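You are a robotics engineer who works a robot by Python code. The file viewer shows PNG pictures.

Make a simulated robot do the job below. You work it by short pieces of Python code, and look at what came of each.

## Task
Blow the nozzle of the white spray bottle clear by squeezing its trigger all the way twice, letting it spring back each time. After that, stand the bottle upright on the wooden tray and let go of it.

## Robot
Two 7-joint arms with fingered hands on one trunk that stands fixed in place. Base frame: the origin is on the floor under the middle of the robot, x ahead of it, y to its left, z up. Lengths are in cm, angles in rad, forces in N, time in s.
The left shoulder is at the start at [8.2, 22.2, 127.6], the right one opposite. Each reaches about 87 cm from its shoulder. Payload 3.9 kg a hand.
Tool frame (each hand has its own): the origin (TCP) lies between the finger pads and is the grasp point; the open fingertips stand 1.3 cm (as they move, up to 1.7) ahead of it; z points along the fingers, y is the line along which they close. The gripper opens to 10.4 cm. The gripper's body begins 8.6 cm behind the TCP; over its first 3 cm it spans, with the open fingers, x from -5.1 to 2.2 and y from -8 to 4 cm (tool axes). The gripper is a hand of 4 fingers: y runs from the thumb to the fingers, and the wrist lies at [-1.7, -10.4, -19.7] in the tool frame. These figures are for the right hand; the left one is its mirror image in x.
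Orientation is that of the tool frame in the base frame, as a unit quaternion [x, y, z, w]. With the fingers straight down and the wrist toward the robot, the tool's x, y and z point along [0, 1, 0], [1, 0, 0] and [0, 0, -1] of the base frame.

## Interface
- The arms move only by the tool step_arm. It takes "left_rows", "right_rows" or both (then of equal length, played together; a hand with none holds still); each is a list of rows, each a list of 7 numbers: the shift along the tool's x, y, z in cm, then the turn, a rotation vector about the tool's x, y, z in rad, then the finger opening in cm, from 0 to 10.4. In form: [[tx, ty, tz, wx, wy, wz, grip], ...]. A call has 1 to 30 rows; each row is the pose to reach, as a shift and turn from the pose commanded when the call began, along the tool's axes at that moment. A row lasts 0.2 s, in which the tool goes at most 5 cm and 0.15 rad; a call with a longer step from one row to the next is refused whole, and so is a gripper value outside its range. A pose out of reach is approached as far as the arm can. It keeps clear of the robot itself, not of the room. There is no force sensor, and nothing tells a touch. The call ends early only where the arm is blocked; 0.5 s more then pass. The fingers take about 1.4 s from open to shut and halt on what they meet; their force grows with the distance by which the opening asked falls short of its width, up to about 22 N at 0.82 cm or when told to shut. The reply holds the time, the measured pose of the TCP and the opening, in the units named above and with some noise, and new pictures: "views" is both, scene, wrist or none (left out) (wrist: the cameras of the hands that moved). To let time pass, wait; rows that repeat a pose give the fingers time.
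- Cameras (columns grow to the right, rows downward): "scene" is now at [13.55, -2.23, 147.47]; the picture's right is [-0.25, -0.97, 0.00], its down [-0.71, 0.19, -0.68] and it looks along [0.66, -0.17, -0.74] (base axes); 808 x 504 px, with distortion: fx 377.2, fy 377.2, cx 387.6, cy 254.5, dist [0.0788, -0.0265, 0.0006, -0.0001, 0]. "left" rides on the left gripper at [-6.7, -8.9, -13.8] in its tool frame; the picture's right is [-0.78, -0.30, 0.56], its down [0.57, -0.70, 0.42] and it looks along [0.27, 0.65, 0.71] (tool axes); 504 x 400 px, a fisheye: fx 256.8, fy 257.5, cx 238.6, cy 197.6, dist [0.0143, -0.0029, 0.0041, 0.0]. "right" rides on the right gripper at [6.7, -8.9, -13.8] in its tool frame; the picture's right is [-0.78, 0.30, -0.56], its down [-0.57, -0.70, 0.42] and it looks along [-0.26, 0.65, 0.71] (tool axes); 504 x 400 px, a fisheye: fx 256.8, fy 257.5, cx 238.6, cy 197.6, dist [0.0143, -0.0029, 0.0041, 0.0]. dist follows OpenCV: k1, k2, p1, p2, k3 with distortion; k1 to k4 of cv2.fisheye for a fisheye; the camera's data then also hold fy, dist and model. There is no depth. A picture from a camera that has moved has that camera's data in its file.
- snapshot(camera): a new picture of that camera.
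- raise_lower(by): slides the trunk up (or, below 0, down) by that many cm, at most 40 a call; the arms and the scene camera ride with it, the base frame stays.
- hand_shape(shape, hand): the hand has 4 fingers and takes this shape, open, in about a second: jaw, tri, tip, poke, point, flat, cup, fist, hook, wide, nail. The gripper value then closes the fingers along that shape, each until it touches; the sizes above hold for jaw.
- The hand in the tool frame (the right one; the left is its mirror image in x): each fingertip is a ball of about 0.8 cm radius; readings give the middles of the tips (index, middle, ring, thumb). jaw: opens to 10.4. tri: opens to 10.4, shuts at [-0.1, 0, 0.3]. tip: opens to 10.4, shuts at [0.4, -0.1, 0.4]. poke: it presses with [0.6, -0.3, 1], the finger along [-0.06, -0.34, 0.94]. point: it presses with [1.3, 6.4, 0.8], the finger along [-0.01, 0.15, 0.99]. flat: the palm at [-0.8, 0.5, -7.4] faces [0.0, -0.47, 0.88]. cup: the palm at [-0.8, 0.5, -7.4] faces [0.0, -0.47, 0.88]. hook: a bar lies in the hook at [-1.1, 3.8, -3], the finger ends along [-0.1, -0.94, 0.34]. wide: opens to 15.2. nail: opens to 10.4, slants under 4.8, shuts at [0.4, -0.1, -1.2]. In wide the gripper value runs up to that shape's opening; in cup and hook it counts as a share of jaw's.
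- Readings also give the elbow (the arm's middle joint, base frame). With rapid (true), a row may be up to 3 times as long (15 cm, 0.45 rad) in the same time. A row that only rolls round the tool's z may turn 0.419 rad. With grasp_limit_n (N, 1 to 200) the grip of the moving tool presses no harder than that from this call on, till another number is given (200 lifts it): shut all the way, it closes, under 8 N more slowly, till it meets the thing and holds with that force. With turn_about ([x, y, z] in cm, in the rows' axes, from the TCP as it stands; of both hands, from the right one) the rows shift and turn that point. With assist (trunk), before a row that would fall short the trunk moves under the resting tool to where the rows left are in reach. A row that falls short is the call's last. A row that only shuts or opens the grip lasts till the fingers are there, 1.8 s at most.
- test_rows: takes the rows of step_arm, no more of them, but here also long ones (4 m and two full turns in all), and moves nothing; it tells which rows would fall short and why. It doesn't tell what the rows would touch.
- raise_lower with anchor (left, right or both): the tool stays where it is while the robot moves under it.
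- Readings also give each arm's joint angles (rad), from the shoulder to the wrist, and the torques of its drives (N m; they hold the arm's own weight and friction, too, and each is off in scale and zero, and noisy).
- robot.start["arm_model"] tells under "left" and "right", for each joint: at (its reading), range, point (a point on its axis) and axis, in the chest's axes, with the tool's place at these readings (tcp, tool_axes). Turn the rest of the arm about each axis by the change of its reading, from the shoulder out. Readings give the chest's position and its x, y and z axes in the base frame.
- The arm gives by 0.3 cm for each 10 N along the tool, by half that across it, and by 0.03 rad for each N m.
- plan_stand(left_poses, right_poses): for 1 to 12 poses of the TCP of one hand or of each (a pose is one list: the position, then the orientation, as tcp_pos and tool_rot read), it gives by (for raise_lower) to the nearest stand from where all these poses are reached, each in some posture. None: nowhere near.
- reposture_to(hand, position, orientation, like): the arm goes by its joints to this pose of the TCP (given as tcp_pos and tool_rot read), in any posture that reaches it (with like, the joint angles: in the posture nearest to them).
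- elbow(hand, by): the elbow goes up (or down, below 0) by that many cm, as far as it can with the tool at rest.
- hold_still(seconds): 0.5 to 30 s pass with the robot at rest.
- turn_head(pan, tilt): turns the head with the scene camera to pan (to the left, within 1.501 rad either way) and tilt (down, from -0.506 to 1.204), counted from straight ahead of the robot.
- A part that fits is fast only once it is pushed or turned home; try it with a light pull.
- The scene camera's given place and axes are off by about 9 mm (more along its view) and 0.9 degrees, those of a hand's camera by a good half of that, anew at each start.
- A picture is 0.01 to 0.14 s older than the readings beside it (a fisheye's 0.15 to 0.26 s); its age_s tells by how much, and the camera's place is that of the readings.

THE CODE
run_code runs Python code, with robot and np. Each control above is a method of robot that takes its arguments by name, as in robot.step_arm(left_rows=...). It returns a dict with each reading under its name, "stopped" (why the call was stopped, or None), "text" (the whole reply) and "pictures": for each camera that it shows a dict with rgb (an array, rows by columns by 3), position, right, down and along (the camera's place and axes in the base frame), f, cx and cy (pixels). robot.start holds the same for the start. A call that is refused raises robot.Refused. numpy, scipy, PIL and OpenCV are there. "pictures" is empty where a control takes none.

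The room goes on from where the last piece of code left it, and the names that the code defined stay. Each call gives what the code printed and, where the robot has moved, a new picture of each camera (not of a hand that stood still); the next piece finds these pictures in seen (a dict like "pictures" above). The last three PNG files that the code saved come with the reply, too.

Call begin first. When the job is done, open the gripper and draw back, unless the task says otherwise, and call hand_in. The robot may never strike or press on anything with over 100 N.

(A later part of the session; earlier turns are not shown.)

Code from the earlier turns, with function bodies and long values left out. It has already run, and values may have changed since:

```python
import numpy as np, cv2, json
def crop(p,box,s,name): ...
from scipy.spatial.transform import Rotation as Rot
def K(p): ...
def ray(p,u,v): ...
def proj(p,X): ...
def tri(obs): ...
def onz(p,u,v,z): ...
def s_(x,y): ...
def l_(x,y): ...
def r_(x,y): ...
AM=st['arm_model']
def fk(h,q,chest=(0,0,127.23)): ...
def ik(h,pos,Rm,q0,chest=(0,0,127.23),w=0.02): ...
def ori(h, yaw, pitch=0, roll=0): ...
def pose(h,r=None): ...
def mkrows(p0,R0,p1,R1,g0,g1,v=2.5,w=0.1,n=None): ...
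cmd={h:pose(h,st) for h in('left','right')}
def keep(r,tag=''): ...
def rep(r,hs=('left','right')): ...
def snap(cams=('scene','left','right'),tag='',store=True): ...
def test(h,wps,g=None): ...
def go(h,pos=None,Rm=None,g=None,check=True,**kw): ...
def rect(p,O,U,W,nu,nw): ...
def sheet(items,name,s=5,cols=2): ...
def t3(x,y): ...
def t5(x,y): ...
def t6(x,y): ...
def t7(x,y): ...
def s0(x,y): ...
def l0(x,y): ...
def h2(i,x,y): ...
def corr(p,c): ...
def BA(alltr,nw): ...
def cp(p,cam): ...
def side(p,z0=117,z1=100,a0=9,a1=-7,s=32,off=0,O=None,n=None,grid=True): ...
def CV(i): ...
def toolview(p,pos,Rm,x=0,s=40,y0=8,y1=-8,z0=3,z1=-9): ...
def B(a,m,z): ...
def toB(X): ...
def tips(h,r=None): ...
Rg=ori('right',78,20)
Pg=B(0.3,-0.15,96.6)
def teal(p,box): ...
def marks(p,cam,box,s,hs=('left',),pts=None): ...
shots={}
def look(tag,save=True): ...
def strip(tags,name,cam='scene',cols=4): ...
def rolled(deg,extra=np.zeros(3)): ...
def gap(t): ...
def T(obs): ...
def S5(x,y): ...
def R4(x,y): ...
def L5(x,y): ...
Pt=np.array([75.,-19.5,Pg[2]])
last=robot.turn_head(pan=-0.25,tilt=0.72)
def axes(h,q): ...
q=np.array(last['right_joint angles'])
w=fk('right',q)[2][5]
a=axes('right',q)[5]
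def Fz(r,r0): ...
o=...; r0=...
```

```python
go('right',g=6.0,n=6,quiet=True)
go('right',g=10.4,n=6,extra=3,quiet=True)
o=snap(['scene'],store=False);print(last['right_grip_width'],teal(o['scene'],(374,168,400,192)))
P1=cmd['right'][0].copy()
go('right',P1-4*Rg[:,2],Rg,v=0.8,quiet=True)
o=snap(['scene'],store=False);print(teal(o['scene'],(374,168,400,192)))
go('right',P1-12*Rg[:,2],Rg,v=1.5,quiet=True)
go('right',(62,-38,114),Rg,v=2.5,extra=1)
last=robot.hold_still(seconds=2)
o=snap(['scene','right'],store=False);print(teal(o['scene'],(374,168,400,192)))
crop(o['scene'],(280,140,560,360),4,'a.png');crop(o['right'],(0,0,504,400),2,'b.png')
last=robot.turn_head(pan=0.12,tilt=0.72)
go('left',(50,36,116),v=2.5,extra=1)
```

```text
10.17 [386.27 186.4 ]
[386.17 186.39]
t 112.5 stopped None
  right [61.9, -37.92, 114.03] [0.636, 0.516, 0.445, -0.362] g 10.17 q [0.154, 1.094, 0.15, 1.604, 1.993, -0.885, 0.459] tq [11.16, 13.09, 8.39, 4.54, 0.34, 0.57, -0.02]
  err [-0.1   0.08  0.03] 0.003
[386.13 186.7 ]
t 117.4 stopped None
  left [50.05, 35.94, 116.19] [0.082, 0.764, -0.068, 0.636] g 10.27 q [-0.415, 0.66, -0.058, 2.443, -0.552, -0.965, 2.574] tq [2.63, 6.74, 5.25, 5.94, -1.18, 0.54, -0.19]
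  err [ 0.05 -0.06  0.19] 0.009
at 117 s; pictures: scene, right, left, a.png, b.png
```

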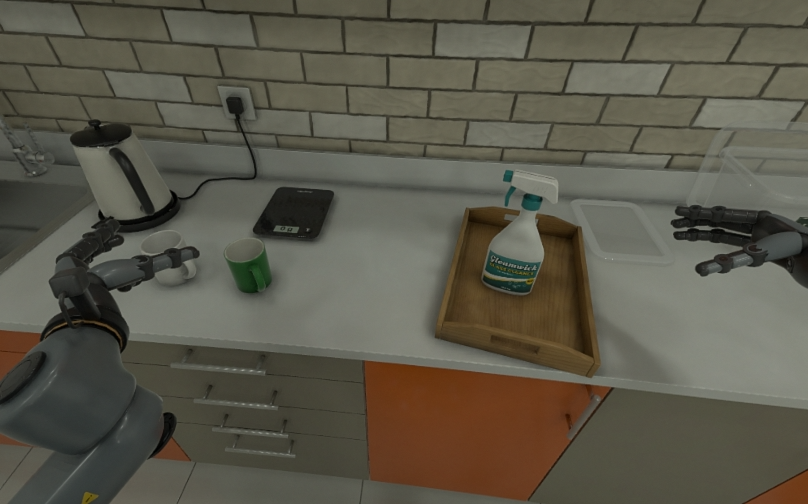

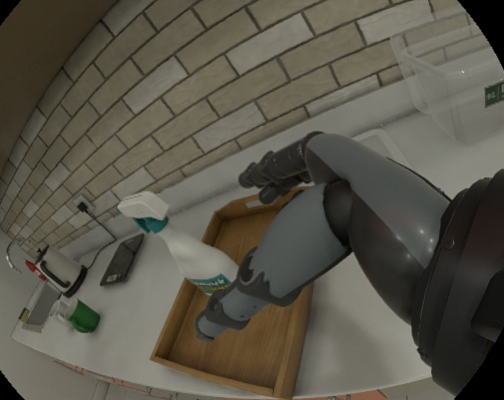

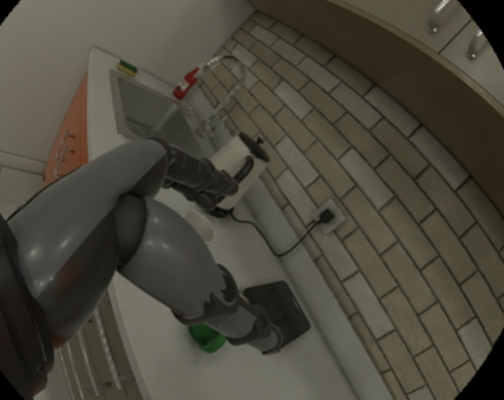

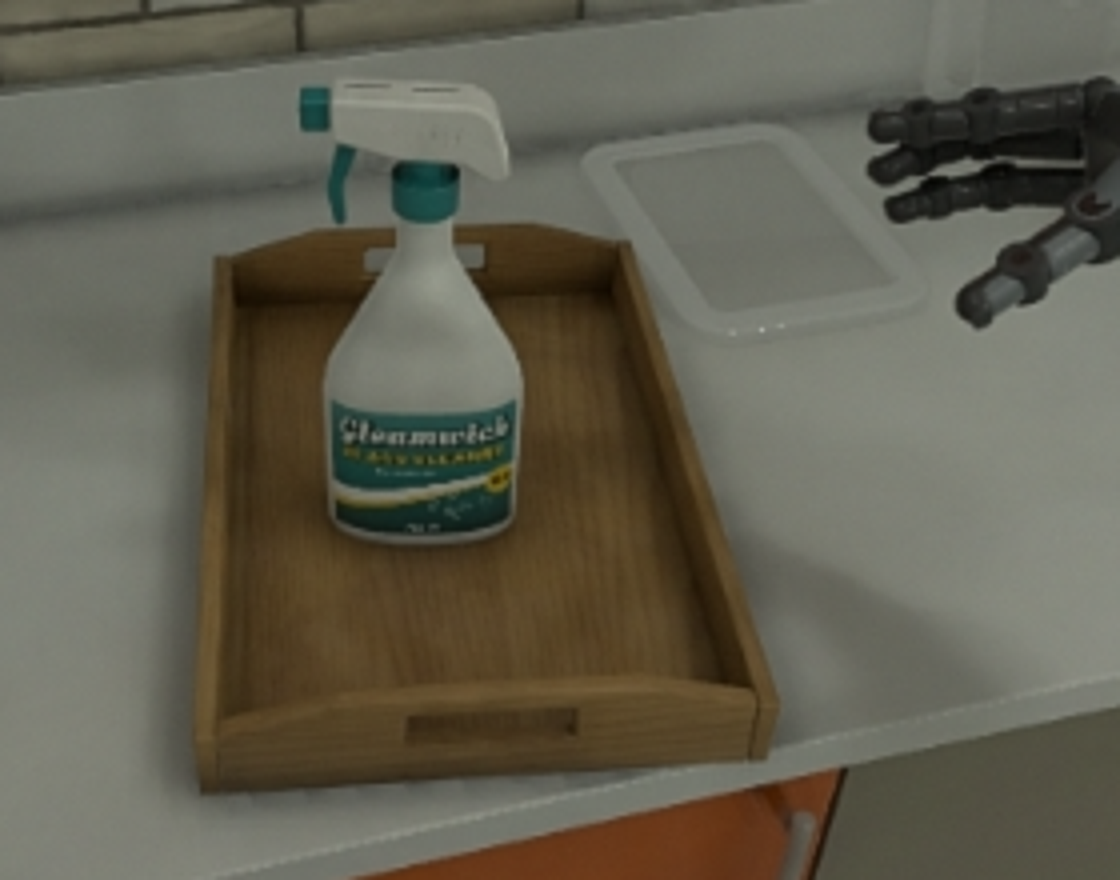

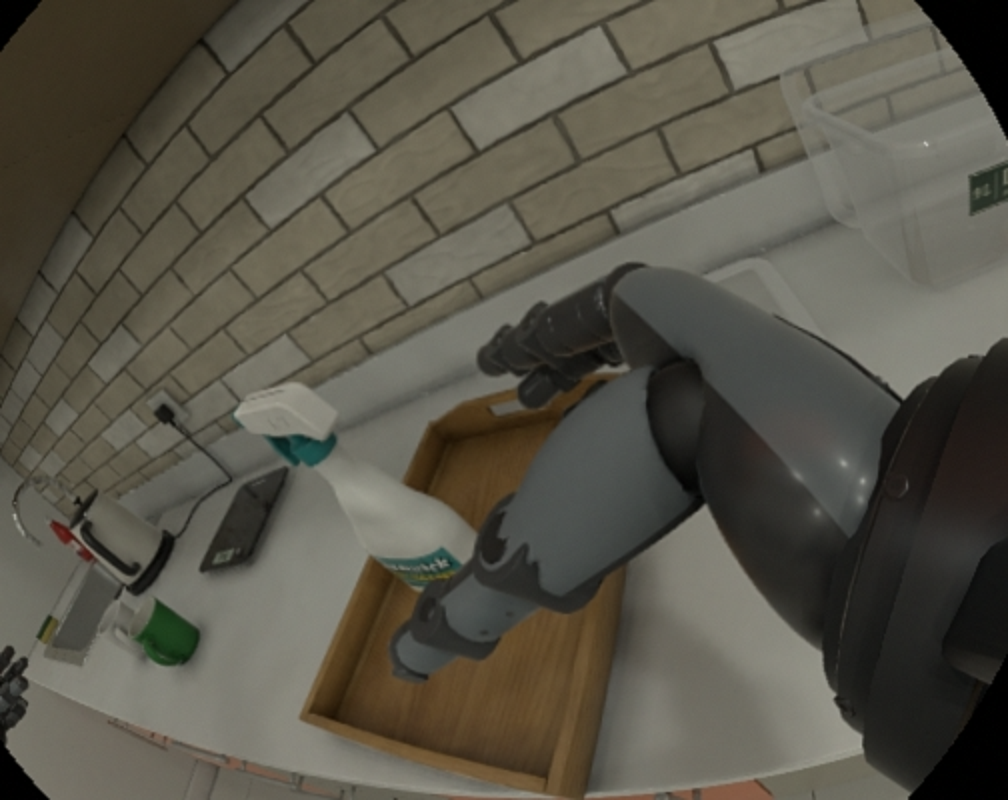

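Request:
hand_in()

```text
Handed in.
```

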